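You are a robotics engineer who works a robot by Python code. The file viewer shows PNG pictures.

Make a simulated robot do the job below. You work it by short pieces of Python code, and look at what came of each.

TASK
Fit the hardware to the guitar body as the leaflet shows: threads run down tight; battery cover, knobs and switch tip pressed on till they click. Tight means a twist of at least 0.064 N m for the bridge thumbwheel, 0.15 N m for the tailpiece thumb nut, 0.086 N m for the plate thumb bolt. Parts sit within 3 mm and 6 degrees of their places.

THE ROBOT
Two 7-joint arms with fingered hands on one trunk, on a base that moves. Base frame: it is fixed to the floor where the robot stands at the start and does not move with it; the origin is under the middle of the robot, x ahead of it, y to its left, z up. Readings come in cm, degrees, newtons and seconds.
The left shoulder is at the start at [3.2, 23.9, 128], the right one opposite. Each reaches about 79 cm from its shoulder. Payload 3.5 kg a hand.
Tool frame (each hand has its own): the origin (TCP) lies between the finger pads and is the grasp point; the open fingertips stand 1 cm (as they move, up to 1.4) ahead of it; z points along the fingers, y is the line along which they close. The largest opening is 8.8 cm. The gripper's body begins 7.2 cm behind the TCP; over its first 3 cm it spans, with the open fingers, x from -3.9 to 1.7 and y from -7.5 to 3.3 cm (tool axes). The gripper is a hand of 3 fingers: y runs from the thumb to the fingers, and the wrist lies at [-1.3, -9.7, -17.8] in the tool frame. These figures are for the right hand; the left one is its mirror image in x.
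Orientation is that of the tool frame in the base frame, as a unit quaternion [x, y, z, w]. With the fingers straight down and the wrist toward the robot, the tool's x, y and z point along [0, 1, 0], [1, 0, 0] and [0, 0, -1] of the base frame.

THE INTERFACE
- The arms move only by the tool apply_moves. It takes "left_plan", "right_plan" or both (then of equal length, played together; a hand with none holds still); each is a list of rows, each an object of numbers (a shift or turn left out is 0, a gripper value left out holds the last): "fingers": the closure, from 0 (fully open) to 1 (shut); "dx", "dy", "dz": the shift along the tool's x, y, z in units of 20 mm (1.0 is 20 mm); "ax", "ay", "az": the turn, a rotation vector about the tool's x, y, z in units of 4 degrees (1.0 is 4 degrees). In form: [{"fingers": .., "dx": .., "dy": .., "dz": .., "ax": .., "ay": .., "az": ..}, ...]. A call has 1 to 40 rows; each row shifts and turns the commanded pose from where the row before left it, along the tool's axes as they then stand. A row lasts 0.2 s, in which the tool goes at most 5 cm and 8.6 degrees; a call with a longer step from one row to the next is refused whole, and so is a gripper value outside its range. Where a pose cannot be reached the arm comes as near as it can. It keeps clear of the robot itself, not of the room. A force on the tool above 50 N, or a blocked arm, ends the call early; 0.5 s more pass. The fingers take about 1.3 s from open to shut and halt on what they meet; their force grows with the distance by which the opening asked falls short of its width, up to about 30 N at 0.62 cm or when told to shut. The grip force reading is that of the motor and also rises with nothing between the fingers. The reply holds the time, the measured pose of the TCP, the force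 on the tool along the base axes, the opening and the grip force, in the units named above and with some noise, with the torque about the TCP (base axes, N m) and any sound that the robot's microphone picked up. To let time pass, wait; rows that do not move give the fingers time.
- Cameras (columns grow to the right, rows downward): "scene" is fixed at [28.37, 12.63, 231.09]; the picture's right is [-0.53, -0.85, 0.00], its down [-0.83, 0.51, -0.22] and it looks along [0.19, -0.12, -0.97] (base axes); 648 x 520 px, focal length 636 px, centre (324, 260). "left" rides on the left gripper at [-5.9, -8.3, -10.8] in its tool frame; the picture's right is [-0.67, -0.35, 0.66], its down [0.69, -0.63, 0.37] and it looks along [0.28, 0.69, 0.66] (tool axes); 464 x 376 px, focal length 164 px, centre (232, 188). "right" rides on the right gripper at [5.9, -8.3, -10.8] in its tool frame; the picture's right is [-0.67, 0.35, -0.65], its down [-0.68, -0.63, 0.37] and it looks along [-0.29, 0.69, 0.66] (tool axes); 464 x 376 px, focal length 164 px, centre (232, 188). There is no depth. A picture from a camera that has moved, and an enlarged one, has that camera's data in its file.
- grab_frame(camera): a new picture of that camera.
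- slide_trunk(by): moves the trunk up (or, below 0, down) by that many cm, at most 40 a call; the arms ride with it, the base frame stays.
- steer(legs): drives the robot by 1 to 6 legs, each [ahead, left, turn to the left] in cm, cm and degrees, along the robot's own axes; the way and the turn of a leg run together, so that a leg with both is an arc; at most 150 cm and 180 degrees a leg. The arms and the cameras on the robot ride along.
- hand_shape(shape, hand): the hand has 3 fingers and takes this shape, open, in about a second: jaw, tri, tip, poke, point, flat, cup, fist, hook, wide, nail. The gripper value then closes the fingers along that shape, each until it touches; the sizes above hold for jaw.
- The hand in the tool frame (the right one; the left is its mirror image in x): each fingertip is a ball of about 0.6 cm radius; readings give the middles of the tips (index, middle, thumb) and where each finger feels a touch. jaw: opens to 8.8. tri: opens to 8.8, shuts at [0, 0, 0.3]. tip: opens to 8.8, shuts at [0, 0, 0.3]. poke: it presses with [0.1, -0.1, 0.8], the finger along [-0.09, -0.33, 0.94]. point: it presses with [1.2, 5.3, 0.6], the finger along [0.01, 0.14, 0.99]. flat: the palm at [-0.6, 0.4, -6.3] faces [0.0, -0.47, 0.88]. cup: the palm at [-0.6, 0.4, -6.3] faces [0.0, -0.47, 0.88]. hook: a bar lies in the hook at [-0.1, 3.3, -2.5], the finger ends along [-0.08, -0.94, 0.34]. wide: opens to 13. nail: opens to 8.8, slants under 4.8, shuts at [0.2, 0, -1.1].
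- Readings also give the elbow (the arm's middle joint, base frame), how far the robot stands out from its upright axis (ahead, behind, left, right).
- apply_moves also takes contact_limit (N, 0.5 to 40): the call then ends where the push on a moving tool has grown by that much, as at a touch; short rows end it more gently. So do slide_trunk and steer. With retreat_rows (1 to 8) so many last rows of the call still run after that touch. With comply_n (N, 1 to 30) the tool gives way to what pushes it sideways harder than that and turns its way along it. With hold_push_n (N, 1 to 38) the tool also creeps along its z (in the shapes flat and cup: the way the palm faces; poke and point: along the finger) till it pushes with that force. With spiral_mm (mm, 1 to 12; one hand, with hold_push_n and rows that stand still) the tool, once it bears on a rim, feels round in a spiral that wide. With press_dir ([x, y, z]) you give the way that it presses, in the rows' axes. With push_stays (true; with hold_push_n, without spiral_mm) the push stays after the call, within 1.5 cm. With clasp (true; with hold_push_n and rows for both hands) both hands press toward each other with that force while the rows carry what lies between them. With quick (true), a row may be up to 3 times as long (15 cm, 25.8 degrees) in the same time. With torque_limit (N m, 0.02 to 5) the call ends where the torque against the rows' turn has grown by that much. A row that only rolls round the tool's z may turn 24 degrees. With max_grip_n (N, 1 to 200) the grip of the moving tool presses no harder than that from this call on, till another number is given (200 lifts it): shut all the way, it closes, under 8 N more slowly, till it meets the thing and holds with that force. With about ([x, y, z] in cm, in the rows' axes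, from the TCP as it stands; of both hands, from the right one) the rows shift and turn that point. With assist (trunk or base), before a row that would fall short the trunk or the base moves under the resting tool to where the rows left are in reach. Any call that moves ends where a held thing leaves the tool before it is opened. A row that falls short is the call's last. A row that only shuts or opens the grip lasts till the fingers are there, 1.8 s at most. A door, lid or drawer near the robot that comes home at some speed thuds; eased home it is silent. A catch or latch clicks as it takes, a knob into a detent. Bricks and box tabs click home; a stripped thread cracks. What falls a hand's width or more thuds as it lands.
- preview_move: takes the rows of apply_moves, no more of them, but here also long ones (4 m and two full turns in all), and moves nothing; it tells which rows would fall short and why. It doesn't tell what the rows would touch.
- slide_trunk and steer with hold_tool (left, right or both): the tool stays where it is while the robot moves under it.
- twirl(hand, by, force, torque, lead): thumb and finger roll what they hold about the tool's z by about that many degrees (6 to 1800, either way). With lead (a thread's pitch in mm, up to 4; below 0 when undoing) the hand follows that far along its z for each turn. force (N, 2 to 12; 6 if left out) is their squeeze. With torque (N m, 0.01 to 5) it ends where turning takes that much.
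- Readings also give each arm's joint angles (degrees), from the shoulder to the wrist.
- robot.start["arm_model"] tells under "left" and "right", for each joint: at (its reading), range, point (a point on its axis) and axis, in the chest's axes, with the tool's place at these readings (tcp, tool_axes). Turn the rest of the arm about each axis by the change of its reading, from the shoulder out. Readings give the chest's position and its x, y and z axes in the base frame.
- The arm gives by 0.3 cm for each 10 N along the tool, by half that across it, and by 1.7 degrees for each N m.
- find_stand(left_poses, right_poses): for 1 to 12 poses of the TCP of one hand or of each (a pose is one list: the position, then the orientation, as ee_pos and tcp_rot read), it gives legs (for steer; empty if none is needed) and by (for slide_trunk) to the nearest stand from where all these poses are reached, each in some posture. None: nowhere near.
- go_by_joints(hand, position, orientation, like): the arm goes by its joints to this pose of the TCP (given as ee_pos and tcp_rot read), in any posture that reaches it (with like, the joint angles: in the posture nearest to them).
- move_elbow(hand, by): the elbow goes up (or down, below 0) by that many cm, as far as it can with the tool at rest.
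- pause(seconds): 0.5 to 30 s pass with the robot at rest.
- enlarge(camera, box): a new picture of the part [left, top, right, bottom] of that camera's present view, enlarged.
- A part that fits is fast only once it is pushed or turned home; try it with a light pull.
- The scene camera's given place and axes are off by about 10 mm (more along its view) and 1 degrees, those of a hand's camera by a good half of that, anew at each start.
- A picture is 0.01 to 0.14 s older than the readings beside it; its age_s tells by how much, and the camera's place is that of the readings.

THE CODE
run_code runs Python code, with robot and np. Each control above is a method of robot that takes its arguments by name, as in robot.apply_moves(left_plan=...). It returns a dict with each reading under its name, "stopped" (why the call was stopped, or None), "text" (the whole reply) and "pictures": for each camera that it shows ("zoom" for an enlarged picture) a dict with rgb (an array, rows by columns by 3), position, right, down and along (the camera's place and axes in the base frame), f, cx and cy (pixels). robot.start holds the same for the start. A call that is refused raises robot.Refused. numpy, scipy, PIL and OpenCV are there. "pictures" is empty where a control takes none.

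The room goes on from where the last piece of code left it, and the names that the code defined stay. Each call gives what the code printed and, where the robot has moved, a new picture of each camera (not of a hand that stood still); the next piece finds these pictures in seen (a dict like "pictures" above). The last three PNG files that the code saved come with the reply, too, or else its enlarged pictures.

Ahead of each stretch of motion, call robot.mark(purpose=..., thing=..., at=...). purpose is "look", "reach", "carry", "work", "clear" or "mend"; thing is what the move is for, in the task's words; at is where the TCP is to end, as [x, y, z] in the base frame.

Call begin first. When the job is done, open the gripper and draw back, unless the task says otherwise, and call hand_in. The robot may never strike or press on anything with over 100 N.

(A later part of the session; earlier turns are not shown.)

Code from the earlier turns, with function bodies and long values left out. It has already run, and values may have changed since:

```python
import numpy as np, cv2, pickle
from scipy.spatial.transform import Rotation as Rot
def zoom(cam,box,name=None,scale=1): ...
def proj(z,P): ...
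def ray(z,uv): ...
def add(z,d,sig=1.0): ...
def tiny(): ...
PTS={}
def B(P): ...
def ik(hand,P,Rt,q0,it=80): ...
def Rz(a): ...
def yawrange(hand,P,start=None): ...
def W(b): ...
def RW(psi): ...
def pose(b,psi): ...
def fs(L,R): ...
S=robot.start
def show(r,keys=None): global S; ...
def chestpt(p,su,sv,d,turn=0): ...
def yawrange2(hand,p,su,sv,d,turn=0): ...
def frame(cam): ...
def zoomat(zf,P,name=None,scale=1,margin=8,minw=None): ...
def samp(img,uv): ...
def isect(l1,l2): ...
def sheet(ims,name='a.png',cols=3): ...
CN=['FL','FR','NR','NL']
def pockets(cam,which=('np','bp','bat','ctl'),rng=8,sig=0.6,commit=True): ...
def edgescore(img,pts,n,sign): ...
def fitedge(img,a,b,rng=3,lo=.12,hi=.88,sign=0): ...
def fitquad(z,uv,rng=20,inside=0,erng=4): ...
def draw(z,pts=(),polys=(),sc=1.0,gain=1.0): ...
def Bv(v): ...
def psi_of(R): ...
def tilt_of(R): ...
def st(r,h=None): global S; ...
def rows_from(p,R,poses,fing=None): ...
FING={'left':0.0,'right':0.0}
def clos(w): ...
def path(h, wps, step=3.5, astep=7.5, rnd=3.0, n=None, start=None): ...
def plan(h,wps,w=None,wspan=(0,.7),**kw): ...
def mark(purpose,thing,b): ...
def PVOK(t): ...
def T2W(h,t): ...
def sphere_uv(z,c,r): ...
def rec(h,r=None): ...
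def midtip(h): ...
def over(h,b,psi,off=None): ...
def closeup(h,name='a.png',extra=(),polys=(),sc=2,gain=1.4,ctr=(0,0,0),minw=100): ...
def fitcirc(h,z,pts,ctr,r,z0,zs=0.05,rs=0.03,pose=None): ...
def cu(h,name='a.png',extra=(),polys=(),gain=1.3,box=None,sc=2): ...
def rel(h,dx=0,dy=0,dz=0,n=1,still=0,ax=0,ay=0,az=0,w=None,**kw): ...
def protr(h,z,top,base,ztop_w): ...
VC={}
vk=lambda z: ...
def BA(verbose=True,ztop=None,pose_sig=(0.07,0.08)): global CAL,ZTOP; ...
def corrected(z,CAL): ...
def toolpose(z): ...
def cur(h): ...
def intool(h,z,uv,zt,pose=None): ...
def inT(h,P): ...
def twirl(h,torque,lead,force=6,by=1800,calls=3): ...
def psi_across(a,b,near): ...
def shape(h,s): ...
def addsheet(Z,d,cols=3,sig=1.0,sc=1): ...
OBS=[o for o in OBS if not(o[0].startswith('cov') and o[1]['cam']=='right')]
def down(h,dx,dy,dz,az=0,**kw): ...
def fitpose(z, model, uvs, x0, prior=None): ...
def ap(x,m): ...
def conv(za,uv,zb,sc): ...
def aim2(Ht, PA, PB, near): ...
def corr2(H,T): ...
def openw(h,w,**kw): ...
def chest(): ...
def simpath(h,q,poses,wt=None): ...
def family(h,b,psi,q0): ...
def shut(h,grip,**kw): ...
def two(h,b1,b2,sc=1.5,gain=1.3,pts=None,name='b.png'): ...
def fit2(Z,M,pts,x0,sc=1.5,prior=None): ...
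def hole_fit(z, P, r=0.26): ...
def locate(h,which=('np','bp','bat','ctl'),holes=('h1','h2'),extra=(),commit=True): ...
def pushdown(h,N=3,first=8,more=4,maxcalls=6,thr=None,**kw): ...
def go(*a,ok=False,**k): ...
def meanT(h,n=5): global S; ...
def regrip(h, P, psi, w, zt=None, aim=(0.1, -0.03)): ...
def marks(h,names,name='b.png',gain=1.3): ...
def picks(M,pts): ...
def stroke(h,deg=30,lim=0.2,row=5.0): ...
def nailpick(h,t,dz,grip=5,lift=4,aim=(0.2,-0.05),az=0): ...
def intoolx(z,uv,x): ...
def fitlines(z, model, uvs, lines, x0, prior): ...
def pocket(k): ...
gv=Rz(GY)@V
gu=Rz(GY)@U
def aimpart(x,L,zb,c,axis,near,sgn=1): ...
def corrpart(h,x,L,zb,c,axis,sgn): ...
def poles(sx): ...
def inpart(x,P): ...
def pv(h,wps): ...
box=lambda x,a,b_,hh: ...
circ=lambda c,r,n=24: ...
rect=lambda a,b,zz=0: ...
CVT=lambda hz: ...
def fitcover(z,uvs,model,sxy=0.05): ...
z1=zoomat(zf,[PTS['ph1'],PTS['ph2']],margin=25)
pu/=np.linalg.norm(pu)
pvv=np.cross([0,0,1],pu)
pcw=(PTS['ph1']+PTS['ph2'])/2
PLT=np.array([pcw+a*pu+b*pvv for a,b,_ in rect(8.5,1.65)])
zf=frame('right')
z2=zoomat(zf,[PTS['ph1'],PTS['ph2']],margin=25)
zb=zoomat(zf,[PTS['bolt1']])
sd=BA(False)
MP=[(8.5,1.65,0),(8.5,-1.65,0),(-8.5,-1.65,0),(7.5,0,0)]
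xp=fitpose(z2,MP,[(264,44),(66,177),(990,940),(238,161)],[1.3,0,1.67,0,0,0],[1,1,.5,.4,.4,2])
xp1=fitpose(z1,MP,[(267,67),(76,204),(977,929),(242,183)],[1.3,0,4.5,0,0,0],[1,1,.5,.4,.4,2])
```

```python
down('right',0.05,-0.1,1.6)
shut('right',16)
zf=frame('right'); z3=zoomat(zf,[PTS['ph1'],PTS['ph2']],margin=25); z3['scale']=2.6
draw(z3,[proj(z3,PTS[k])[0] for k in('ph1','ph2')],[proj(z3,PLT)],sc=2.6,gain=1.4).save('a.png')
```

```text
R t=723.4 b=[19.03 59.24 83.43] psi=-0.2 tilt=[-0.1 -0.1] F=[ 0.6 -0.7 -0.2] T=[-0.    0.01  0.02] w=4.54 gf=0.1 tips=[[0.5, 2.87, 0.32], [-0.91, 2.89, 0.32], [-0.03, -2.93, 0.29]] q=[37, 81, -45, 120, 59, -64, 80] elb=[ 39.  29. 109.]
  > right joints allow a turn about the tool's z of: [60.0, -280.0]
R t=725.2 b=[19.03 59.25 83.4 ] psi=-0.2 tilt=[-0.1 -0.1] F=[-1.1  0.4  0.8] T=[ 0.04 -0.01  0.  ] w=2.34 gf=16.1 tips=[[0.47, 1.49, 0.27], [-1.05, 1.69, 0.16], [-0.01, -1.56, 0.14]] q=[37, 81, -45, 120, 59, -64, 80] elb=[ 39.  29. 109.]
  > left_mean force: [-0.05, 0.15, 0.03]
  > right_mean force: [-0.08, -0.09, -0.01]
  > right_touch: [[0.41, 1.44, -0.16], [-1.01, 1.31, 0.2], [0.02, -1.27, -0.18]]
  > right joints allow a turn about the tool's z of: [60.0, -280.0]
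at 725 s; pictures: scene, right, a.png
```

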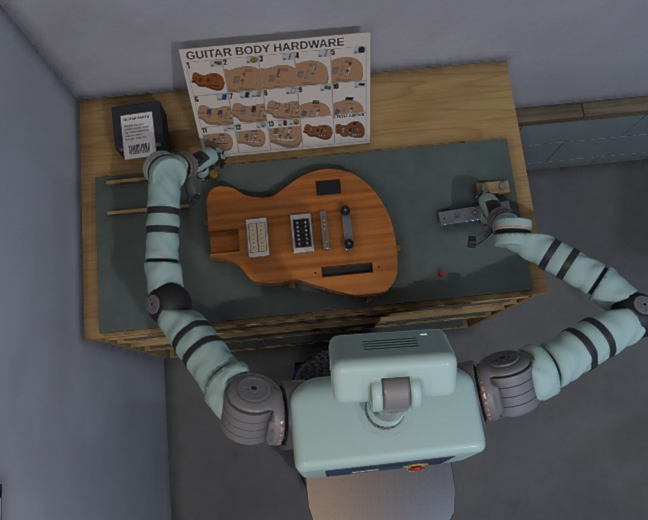

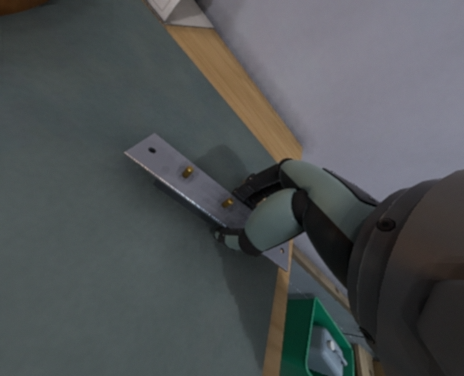

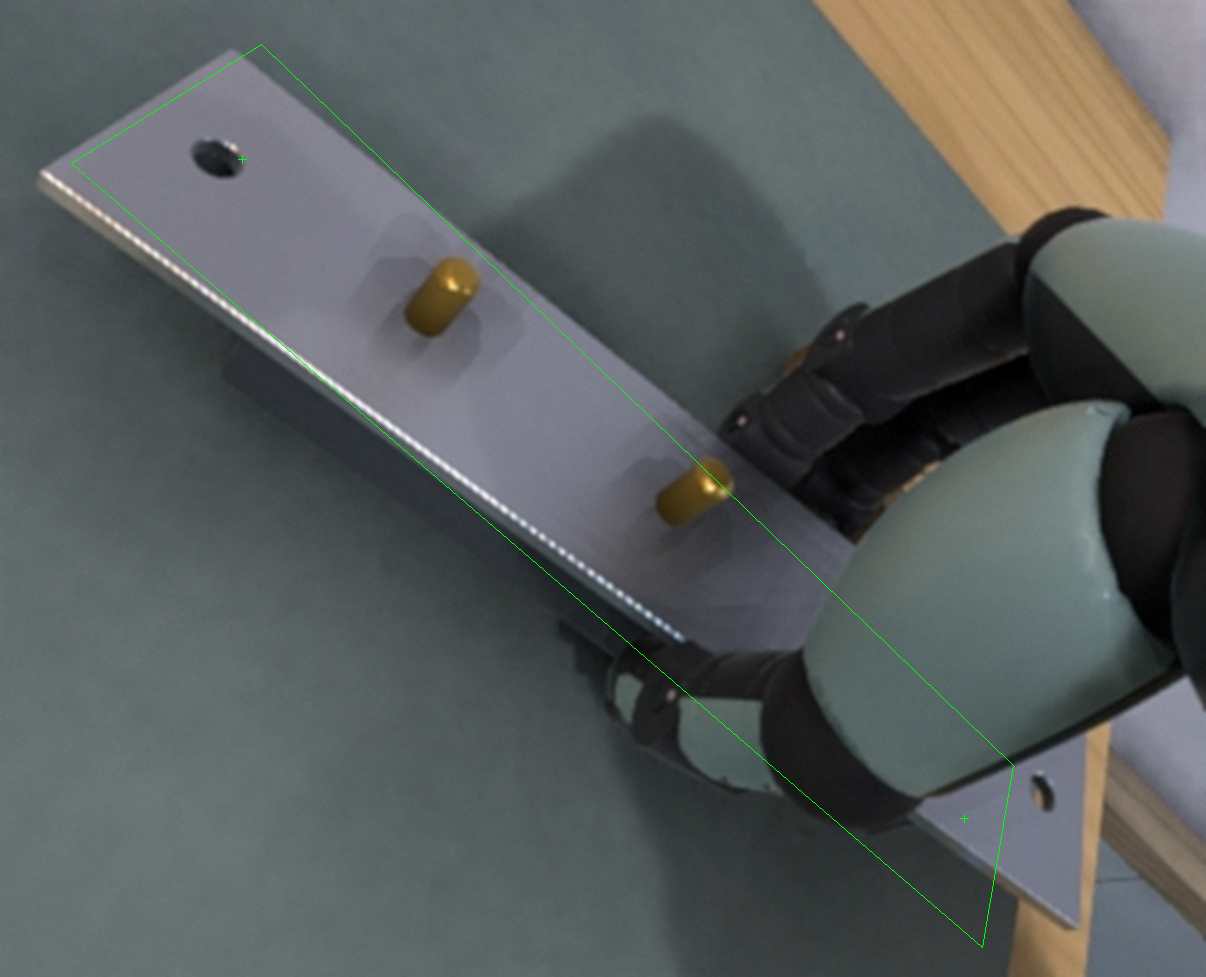

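```python
MP2=MP+[(-7.5,0,0)]
xp=fitpose(z3,MP2,[(232,48),(40,172),(1078,922),(218,158),(1043,793)],[1.3,0,-0.5,0,0,0],[1,1,1,10,10,10])
print(ap(xp,[(6,1.2,1.95),(6,-1.2,1.95),(-6,1.2,1.95),(-6,-1.2,1.95)]), inT('right',W((19,59,81.36))))
draw(z3,[],[proj(z3,T2W('right',ap(xp,rect(8.5,1.65)))),proj(z3,T2W('right',ap(xp,rect(6,1.2,1.95))))],sc=2.6,gain=1.8).save('a.png')
zs=zoom('scene',[430,170,530,250],'b.png',1.6)
```

```text
pose [ 1.41   0.061 -0.859  1.95  -5.395 -2.547] sd [0.057 0.043 0.054 1.287 0.837 0.569] res [-0.5 -0.4  0.6 -0.   0.2  1.1 -0.1  0.5 -0.3 -1.1]
[[ 7.244  0.922  1.684]
 [ 7.142 -1.475  1.598]
 [-4.691  1.473  0.566]
 [-4.793 -0.923  0.479]] [ 0.029 -0.243  2.038]
at 725 s; pictures: a.png, b.png
```

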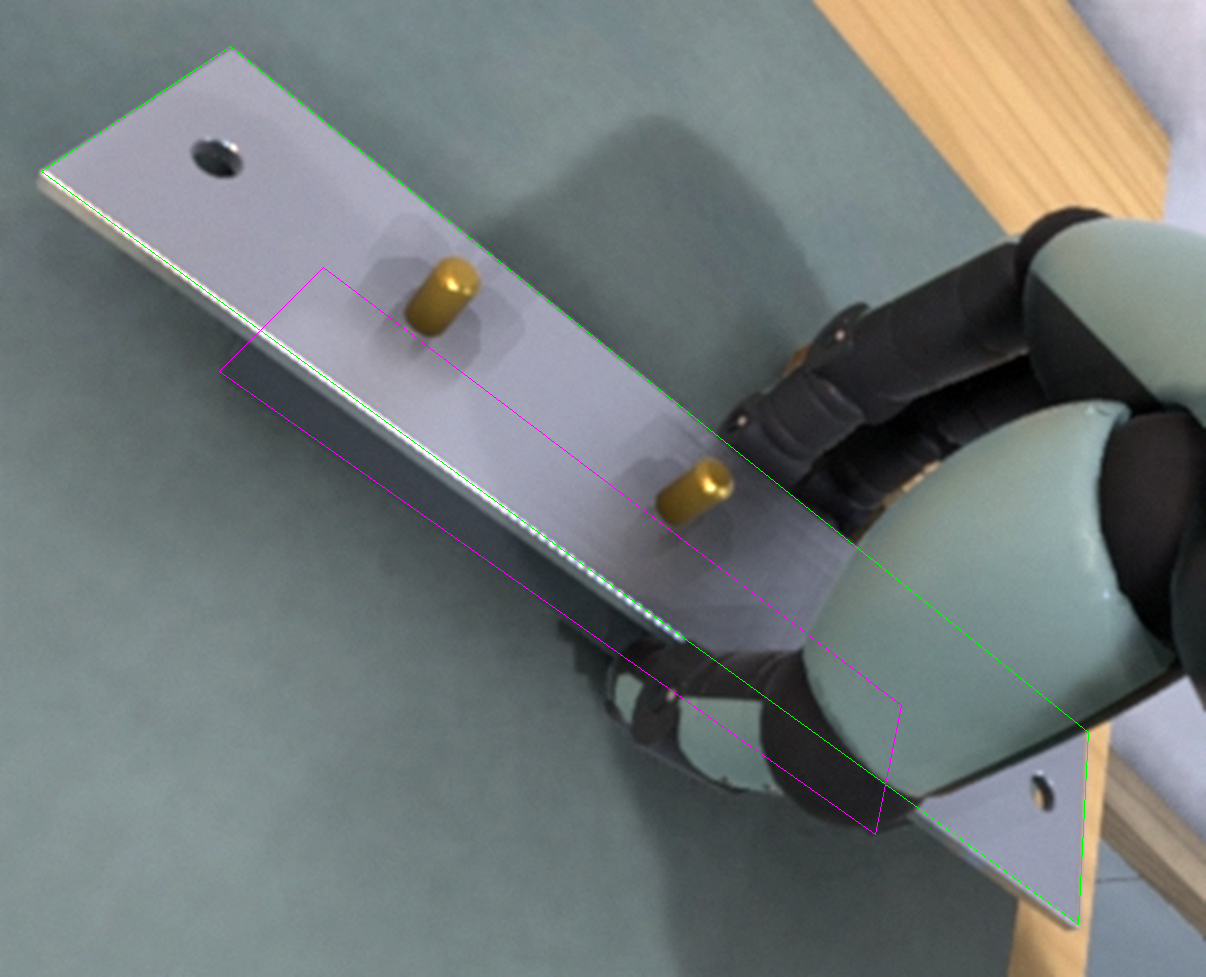

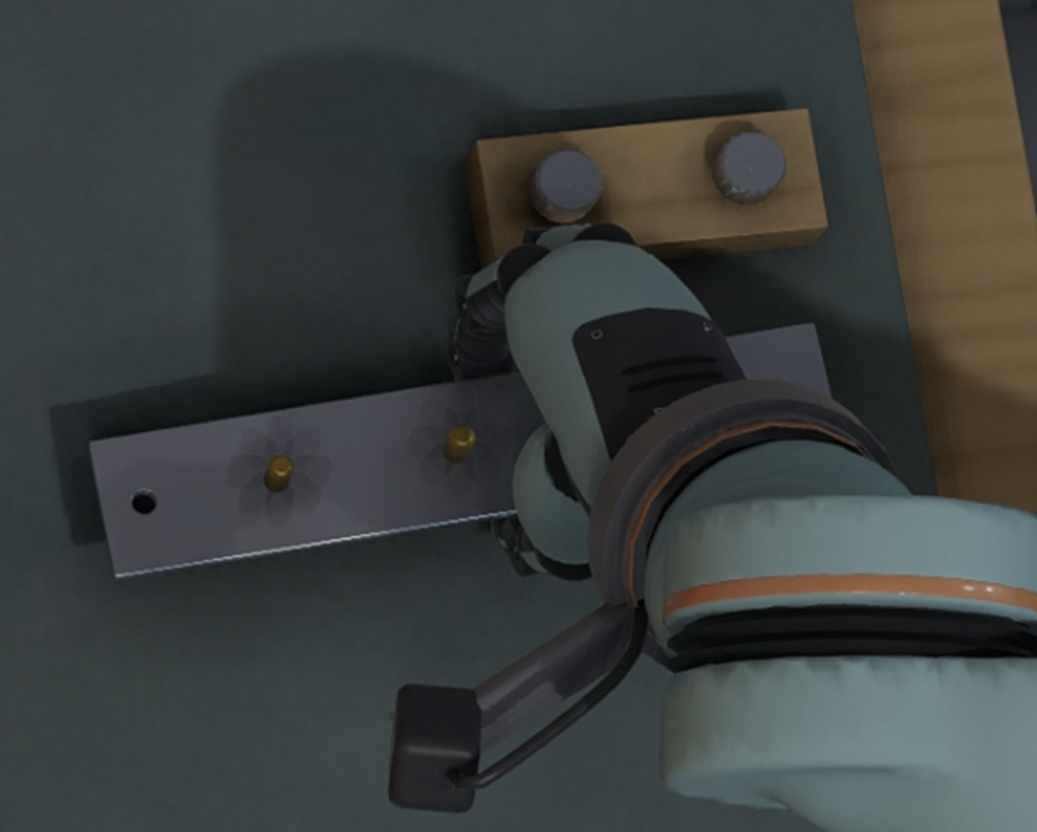

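```python
c=pocket('ctl'); cb=B(c)
m,ps=aimpart(xp,6,1.95,c,gu,180,+1); print(m,ps)
mark('carry','control plate',(m[0],m[1],86.5))
go('right',[(19.05,59.25,90,0),(15,57.5,92,25),(m[0]+2,m[1]+0.5,92,ps-3),(m[0],m[1],88.0,ps)],astep=7)
locate('right',which=('ctl',),holes=('h1','h2'))
CP=np.array([PTS['ctl'+k] for k in CN])
def platepic(name='a.png',gain=1.8):
    zf=frame('right'); z=zoomat(zf,T2W('right',ap(xp,rect(8.5,1.65)+rect(6,1.2,1.95))),margin=8); z['scale']=2.6
    draw(z,[proj(z,PTS[k])[0] for k in('h1','h2')],[proj(z,T2W('right',ap(xp,rect(8.5,1.65)))),proj(z,T2W('right',ap(xp,rect(6,1.2,1.95)))),proj(z,CP)],sc=2.6,gain=gain).save(name); return z
z4=platepic()
```

```text
[-15.91   48.49   86.536] 177.1835730531977
R t=732.3 b=[-16.09  48.53  87.93] psi=177.1 tilt=[-0.1 -0.3] F=[ 0.3 -0.2 -1. ] T=[0.03 0.   0.03] w=2.17 gf=15.7 tips=[[0.47, 1.49, 0.27], [-0.9, 1.59, 0.15], [0.05, -1.65, 0.18]] q=[81, 20, -65, 83, 152, -122, -54] elb=[ 10.  48. 105.]
  > right_touch: [[0.52, 1.3, -0.03], [-0.92, 1.25, 0.16], [0.04, -1.43, -0.2]]
  > right joints allow a turn about the tool's z of: [180.0, -170.0]
locate right 1 corr [ 0.231 -0.08   0.058  0.015  0.036  0.013] res {'h2': 0.3}
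at 732 s; pictures: scene, right, a.png
```

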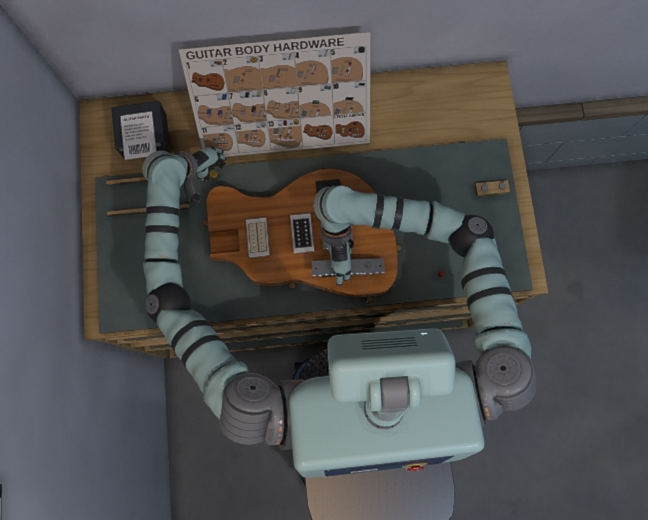

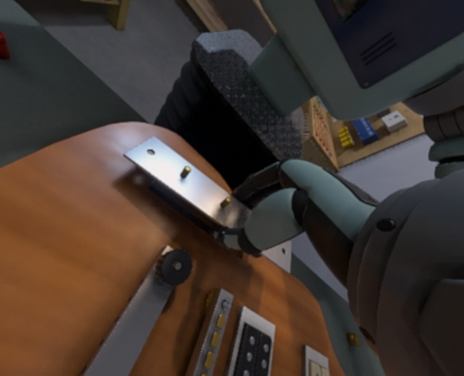

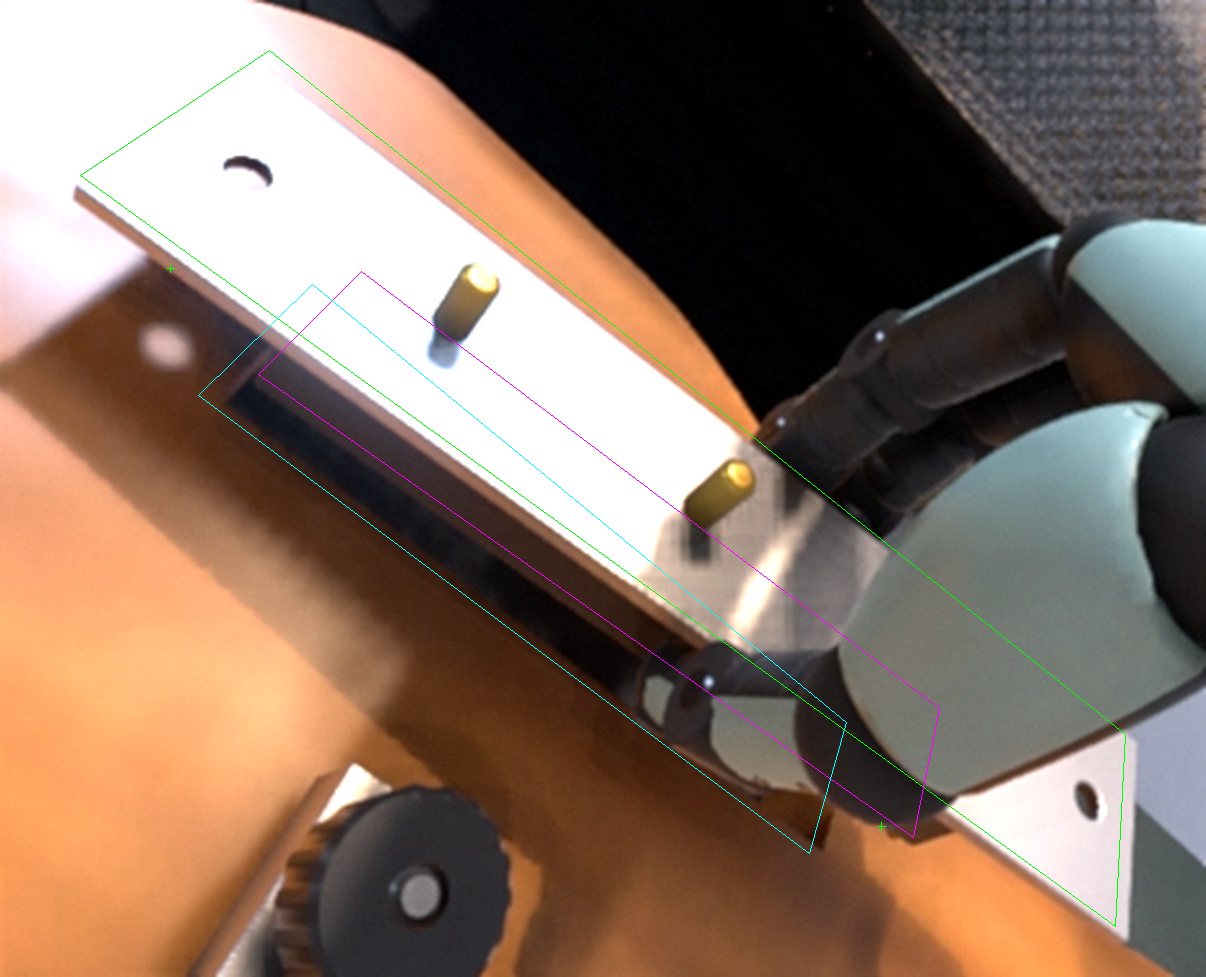

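```python
print(OBS[-1][0]); OBS.pop(); VC[vk(z4)]=np.zeros(6)
draw(z4,sc=2.6,gain=1.0).save('a.png')
M=marks('right',['ctlFR','ctlFL','tN'],gain=2.6)
zz=zoomat(frame('right'),T2W('right',ap(xp,[(6,-1.2,1.95)])),minw=77); zz['scale']=2
draw(zz,[proj(zz,PTS['ctlFR'])[0]],sc=2,gain=3).save('c.png')
print(B(PTS['tN']),CN)
```

```text
h2
[-13.659  54.119  87.862] ['FL', 'FR', 'NR', 'NL']
at 732 s; pictures: a.png, b.png, c.png
```

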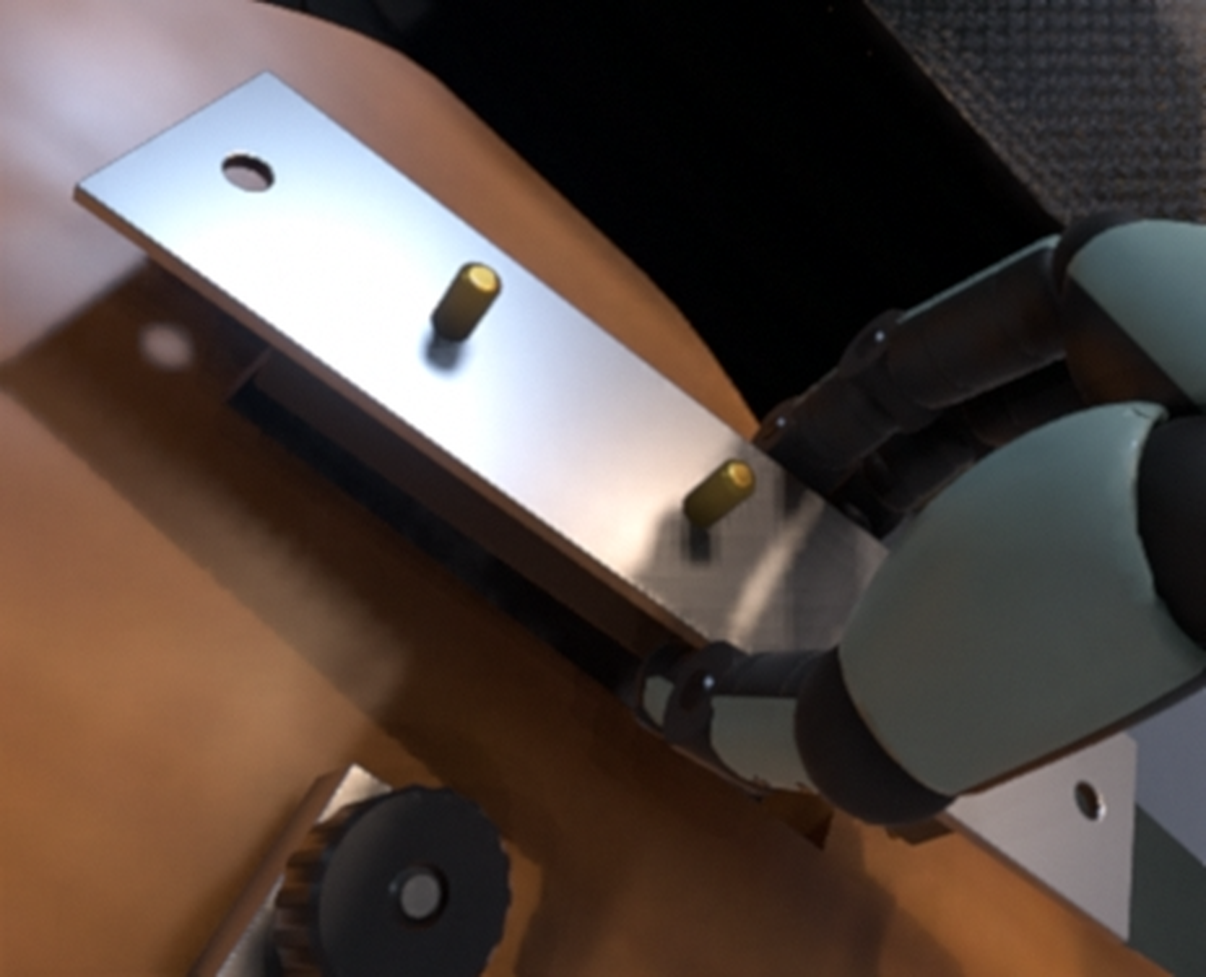

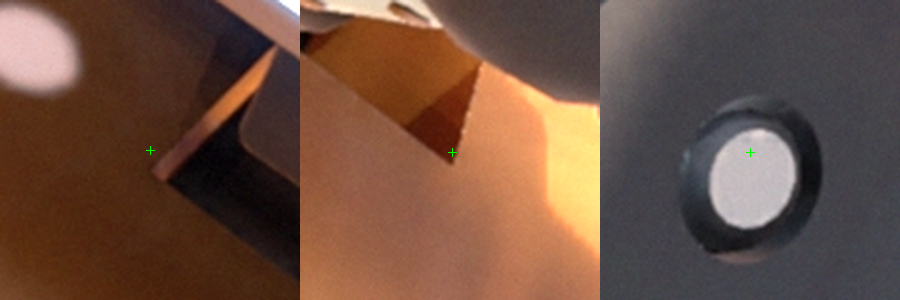

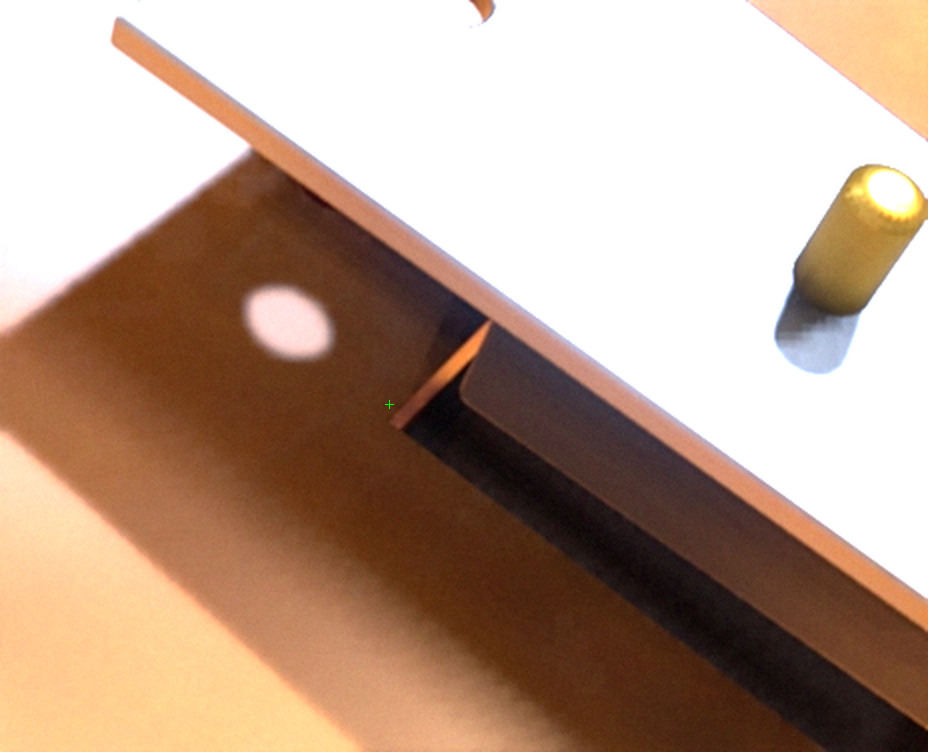

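```python
locate('right',which=(),holes=(),extra=picks(M,[(151,172),(454,165),(753,178)]),commit=False)
xp=fitpose(z4,MP2+[(-8.5,1.65,0)],[(268,69),(77,186),(1130,941),(248,172),(1090,801),(1137,741)],xp,[1,1,.3,5,5,5])
Rp=Rot.from_rotvec(np.radians(xp[3:]))
def inplate(z,uv,hz):
    p,R=toolpose(z); o,d=ray(z,np.array(uv)/z['scale']); o=Rp.inv().apply(R.T@(o-p)-xp[:3]); d=Rp.inv().apply(R.T@d); return o+d*(hz-o[2])/d[2]
for hz in (1.85,1.95,2.05): print(hz,inplate(zz,(455,399),hz),inplate(z4,(915,844),hz),inplate(zz,(927,728),hz))
print(inT('right',CP)); print(ap(xp,rect(6,1.2,1.95)))
d,az=corrpart('right',xp,6,1.95,c,gu,+1)
tiny()
```

```text
locate right 3 corr [-0.006 -0.116 -0.006 -0.015  0.011  0.053] res {'ctlFR': 0.5, 'ctlFL': 0.8, 'tN': 0.3}
pose [ 1.472 -0.011 -0.809  2.686 -8.028 -1.113] sd [0.042 0.027 0.041 0.704 0.533 0.399] res [-0.8 -0.2 -0.1 -0.4 -0.3 -0.8  0.8  0.7 -0.2 -0.1  0.7  1. ]
1.85 [ 5.954 -1.322  1.85 ] [-5.816 -1.248  1.85 ] [ 1.977 -1.314  1.85 ]
1.95 [ 5.974 -1.261  1.95 ] [-5.889 -1.185  1.95 ] [ 1.966 -1.253  1.95 ]
2.05 [ 5.993 -1.199  2.05 ] [-5.962 -1.123  2.05 ] [ 1.954 -1.191  2.05 ]
[[-4.796 -1.019  2.514]
 [ 7.315 -1.615  2.503]
 [ 7.437  0.914  2.514]
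 [-4.659  1.525  2.527]]
[[ 7.158  0.963  2.013]
 [-4.722  1.235  0.343]
 [-4.761 -1.162  0.227]
 [ 7.119 -1.433  1.897]]
corr [0.128 0.082 1.394] -1.5149286508918465
at 732 s; pictures: t.png
```

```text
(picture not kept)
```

```python
rel('right',dx=0.11,dy=d[1],dz=0.3,az=az,n=2)
pushdown('right',3,first=7,more=3)
z4=platepic(gain=1.5)
```

```text
R t=733.2 b=[-15.78  48.38  87.87] psi=178.7 tilt=[0.1 0.1] F=[-0.1 -0.5 -1. ] T=[ 0.02  0.02 -0.01] w=2.22 gf=15.8 tips=[[0.47, 1.49, 0.27], [-0.9, 1.59, 0.15], [0.05, -1.65, 0.18]] q=[81, 20, -66, 83, 152, -123, -54] elb=[ 11.  48. 105.]
  > right_touch: [[0.48, 1.35, 0.04], [-0.84, 1.15, 0.18], [0.1, -1.42, -0.07]]
  > right joints allow a turn about the tool's z of: [180.0, -170.0]
R t=740.5 b=[-15.9   48.47  86.39] psi=178.7 tilt=[0.2 0. ] F=[-4.4  1.2  0.8] T=[-0.04 -0.07 -0.05] w=2.2 gf=16.2 tips=[[0.4, 1.57, 0.37], [-0.9, 1.59, 0.15], [-0.05, -1.68, 0.21]] q=[80, 19, -66, 82, 150, -123, -56] elb=[ 10.  48. 104.]
  > left_mean force: [-0.15, -0.5, -0.06]
  > right_mean force: [1.33, 3.42, 1.09]
  > right_touch: [[0.52, 1.37, 0.15], [-0.93, 1.25, 0.14], [0.0, -1.4, -0.14]]
  > right joints allow a turn about the tool's z of: [180.0, -160.0]
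at 741 s; pictures: scene, right, a.png
```

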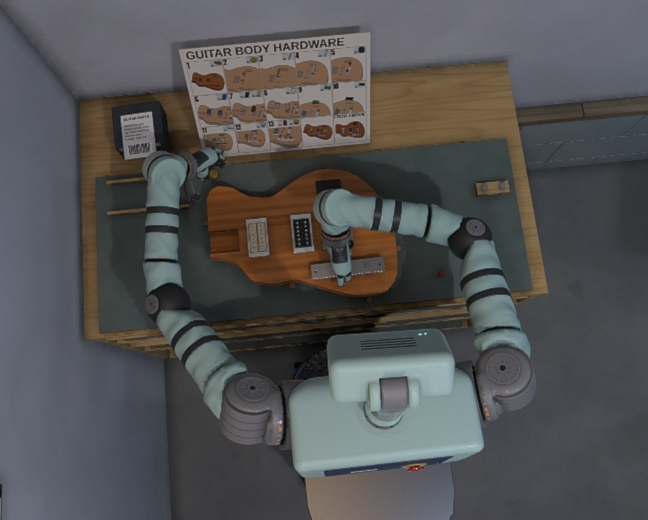

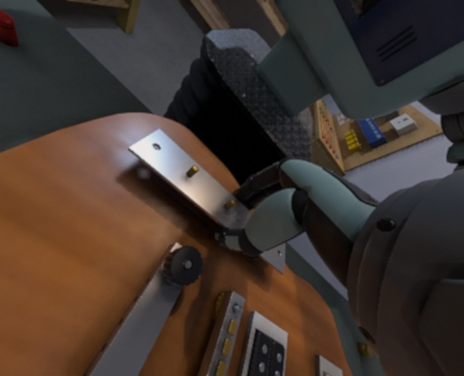

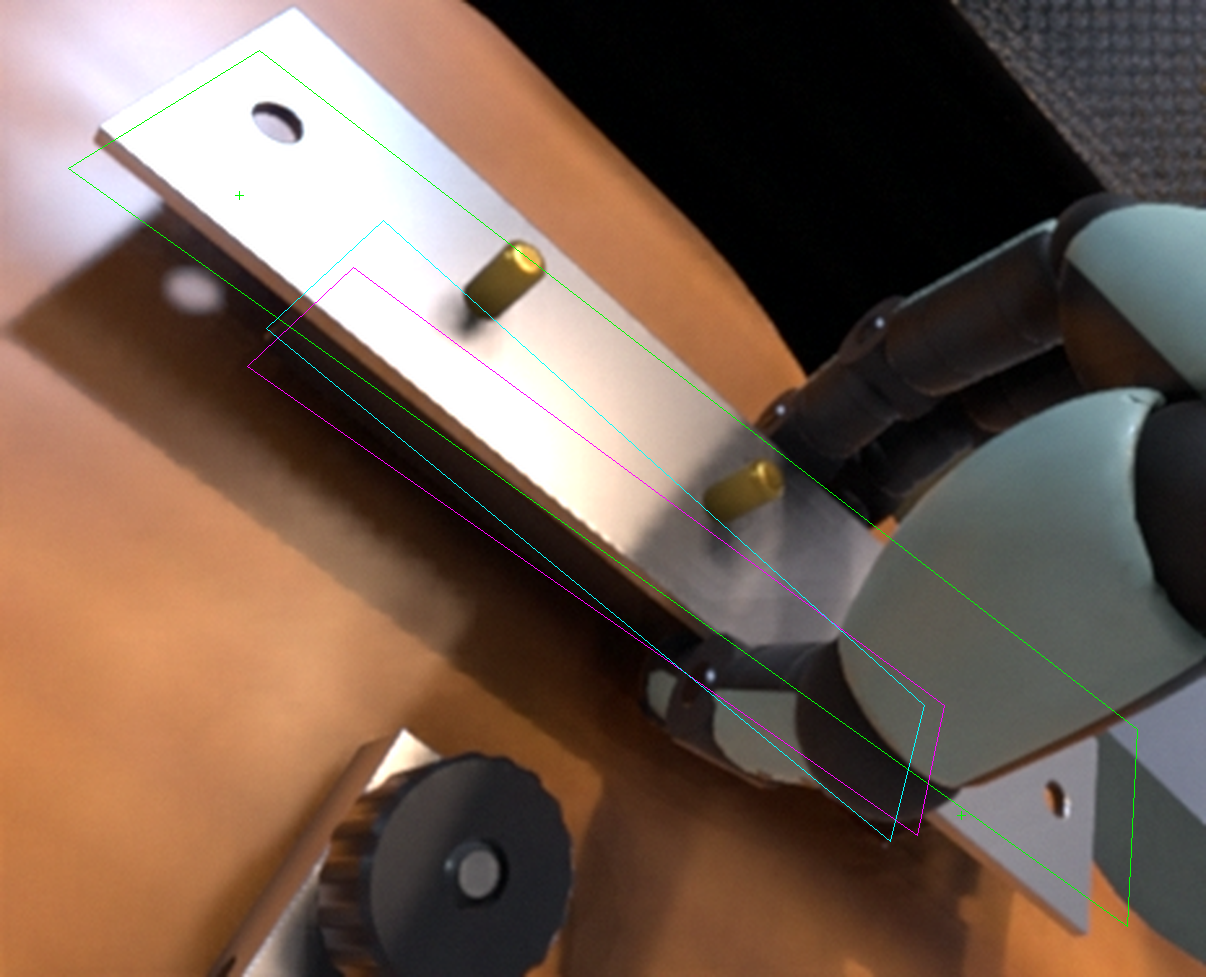

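```python
print(Bv(np.array(S['right_mean force'])))
M=marks('right',['ctlFR','ctlFL','tN'],gain=3.5)
xp2=fitpose(z4,MP2,[(295,6),(99,127),(1087,931),(278,123),(1058,800)],xp,[1,1,.3,5,8,5])
zz=zoomat(frame('right'),[PTS['ctlFR']],minw=77); zz['scale']=2
draw(zz,[proj(zz,PTS['ctlFR'])[0]],sc=2,gain=3.5).save('c.png')
zy=zoomat(frame('right'),[PTS['ctlFL']],minw=77); zy['scale']=2
draw(zy,[proj(zy,PTS['ctlFL'])[0]],sc=2,gain=3.5).save('a.png')
print(inT('right',CP)); print(ap(xp2,rect(6,1.2,1.95)))
```

```text
[-3.663 -0.226  1.09 ]
pose [ 1.272  0.022 -0.925  1.575 -1.365 -1.621] sd [0.048 0.047 0.054 1.214 0.757 0.553] res [-0.4 -0.1  0.4  0.1 -0.   0.8 -0.  -0.1 -0.1 -0.8]
[[-4.88  -1.137  0.915]
 [ 7.244 -1.377  0.957]
 [ 7.292  1.155  0.953]
 [-4.817  1.41   0.914]]
[[ 7.254  0.996  1.198]
 [-4.738  1.34   0.917]
 [-4.805 -1.059  0.85 ]
 [ 7.187 -1.402  1.131]]
at 741 s; pictures: b.png, c.png, a.png
```

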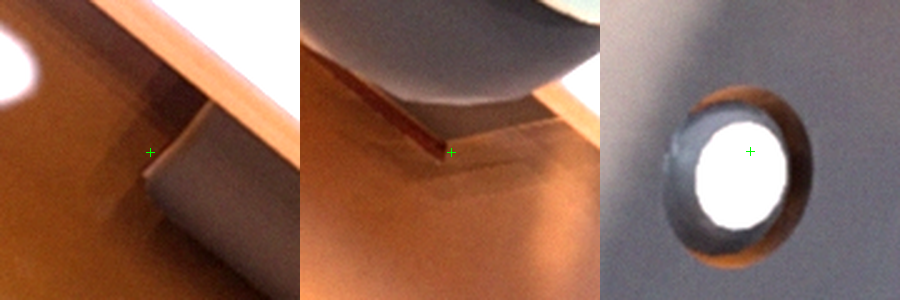

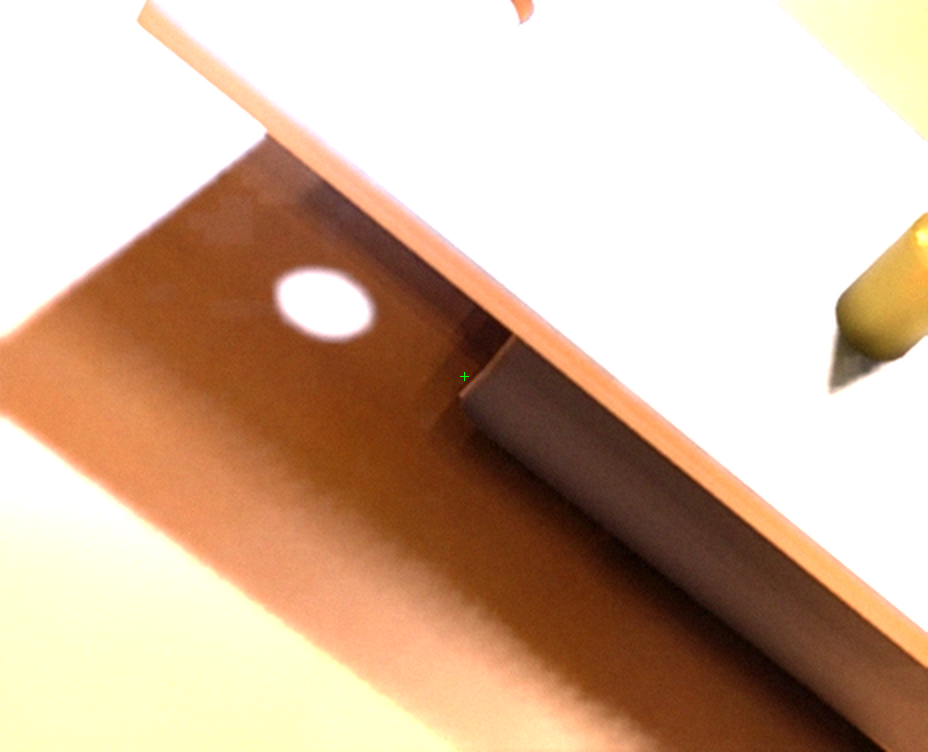

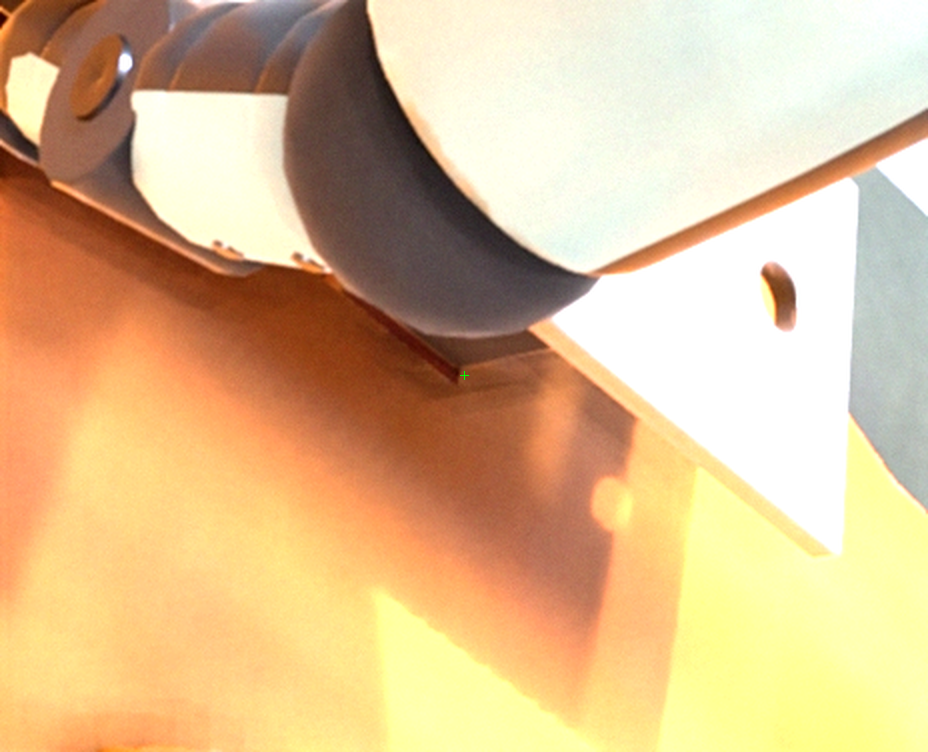

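```python
mark('clear','control plate',(-15.9,48.45,89.5))
rows=[{'fingers':float(clos(w))} for w in (2.3,2.7,3.1,3.5,3.8,3.8,3.8)]; FING['right']=clos(3.8)
st(robot.apply_moves(right_plan=rows),'right')
PLF=lambda hz:np.array([c+a*gu+b*gv+np.array([0,0,hz]) for a,b,_ in rect(8.5,1.65)])
zf=frame('right'); z5=zoomat(zf,PLF(0.25),margin=12); z5['scale']=2.6
draw(z5,[],[proj(z5,PLF(0.25))],sc=2.6,gain=1.2).save('a.png')
```

```text
R t=743.5 b=[-15.91  48.47  86.44] psi=178.7 tilt=[0.1 0.1] F=[ 0.6  0.6 -0.2] T=[-0.03  0.01 -0.03] w=3.82 gf=0.1 tips=[[0.53, 2.46, 0.28], [-0.9, 2.51, 0.29], [0.02, -2.52, 0.17]] q=[80, 19, -66, 82, 150, -123, -55] elb=[ 11.  48. 104.]
  > left_mean force: [0.11, -0.12, -0.16]
  > right_mean force: [0.27, 0.13, -0.39]
  > right joints allow a turn about the tool's z of: [180.0, -160.0]
at 744 s; pictures: scene, right, a.png
```

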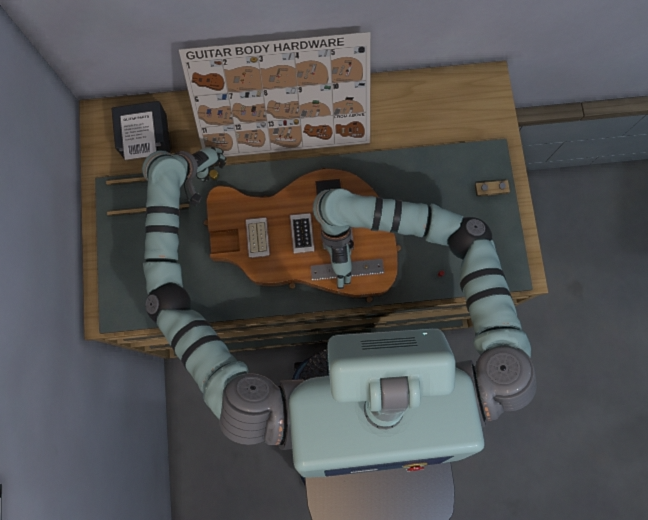

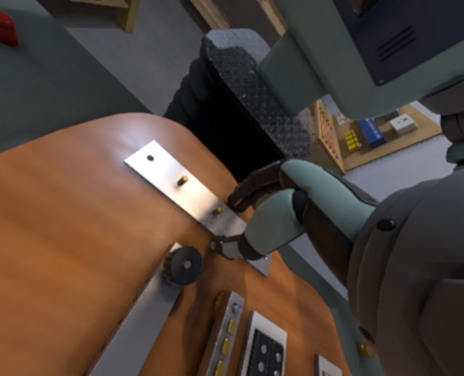

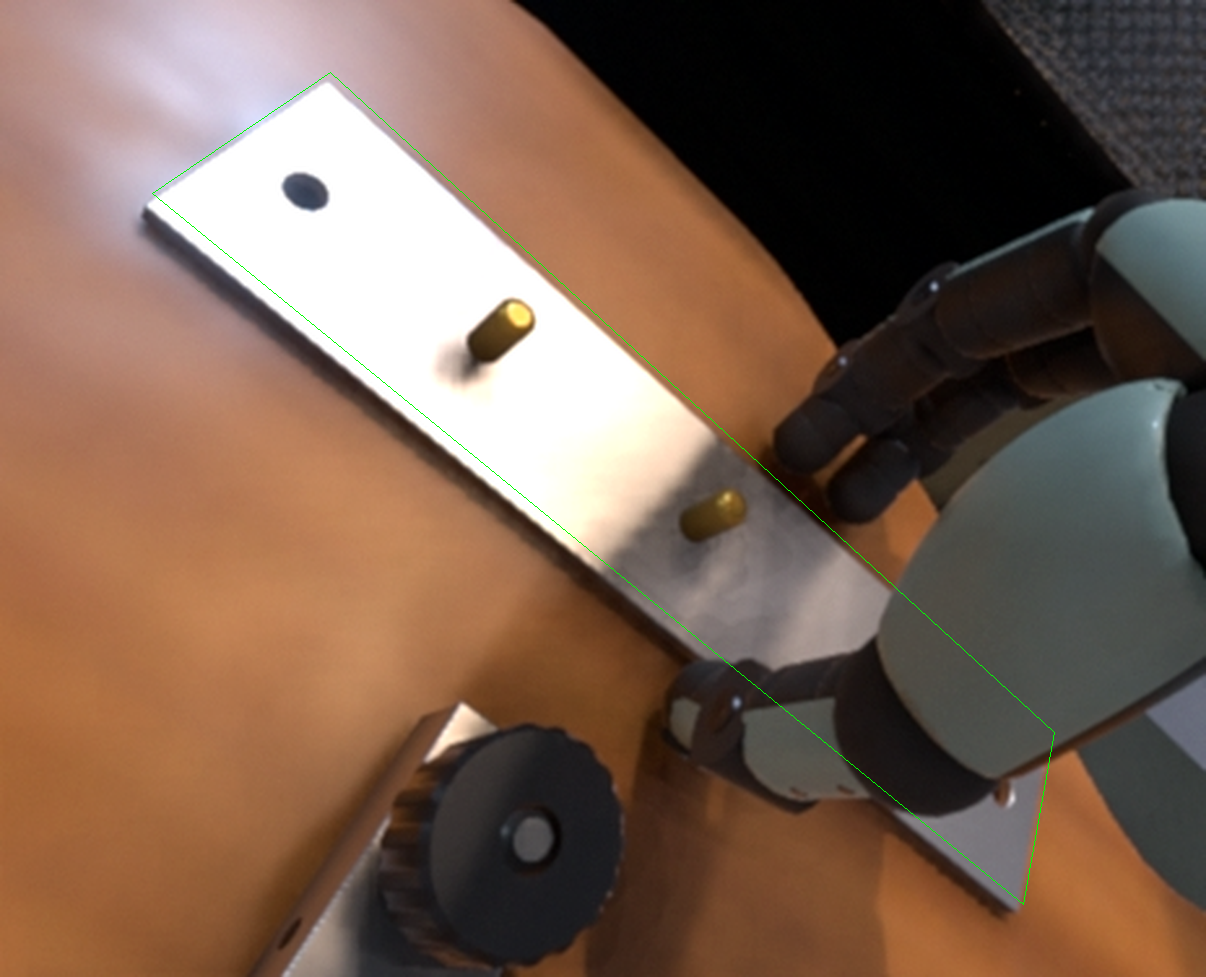

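```python
add(z5,{'qh2':(305,191),'qsA':(519,314),'qsB':(730,503),'tN':(534,840),'qNR':(329,81),'qFR':(143,207),'qFL':(1019,907)},1.0)
rel('right',dz=-4.4,n=2)
zf=frame('right'); z6=zoomat(zf,np.r_[PLF(0.25),[PTS['tN'],PTS['bN']]],margin=10); z6['scale']=2.6
draw(z6,[proj(z6,PTS[k])[0] for k in('tN','bN')],[proj(z6,PLF(0.25))],sc=2.6,gain=1.1).save('a.png')
```

```text
R t=744.4 b=[-15.86  48.6   91.  ] psi=178.7 tilt=[0.  0.1] F=[-0.3 -0.  -0.2] T=[-0.   -0.01  0.02] w=3.79 gf=0.1 tips=[[0.53, 2.46, 0.28], [-0.9, 2.51, 0.29], [0.02, -2.52, 0.17]] q=[85, 22, -66, 84, 156, -123, -53] elb=[ 11.  49. 108.]
  > right joints allow a turn about the tool's z of: [180.0, -10.0]
at 744 s; pictures: scene, right, a.png
```

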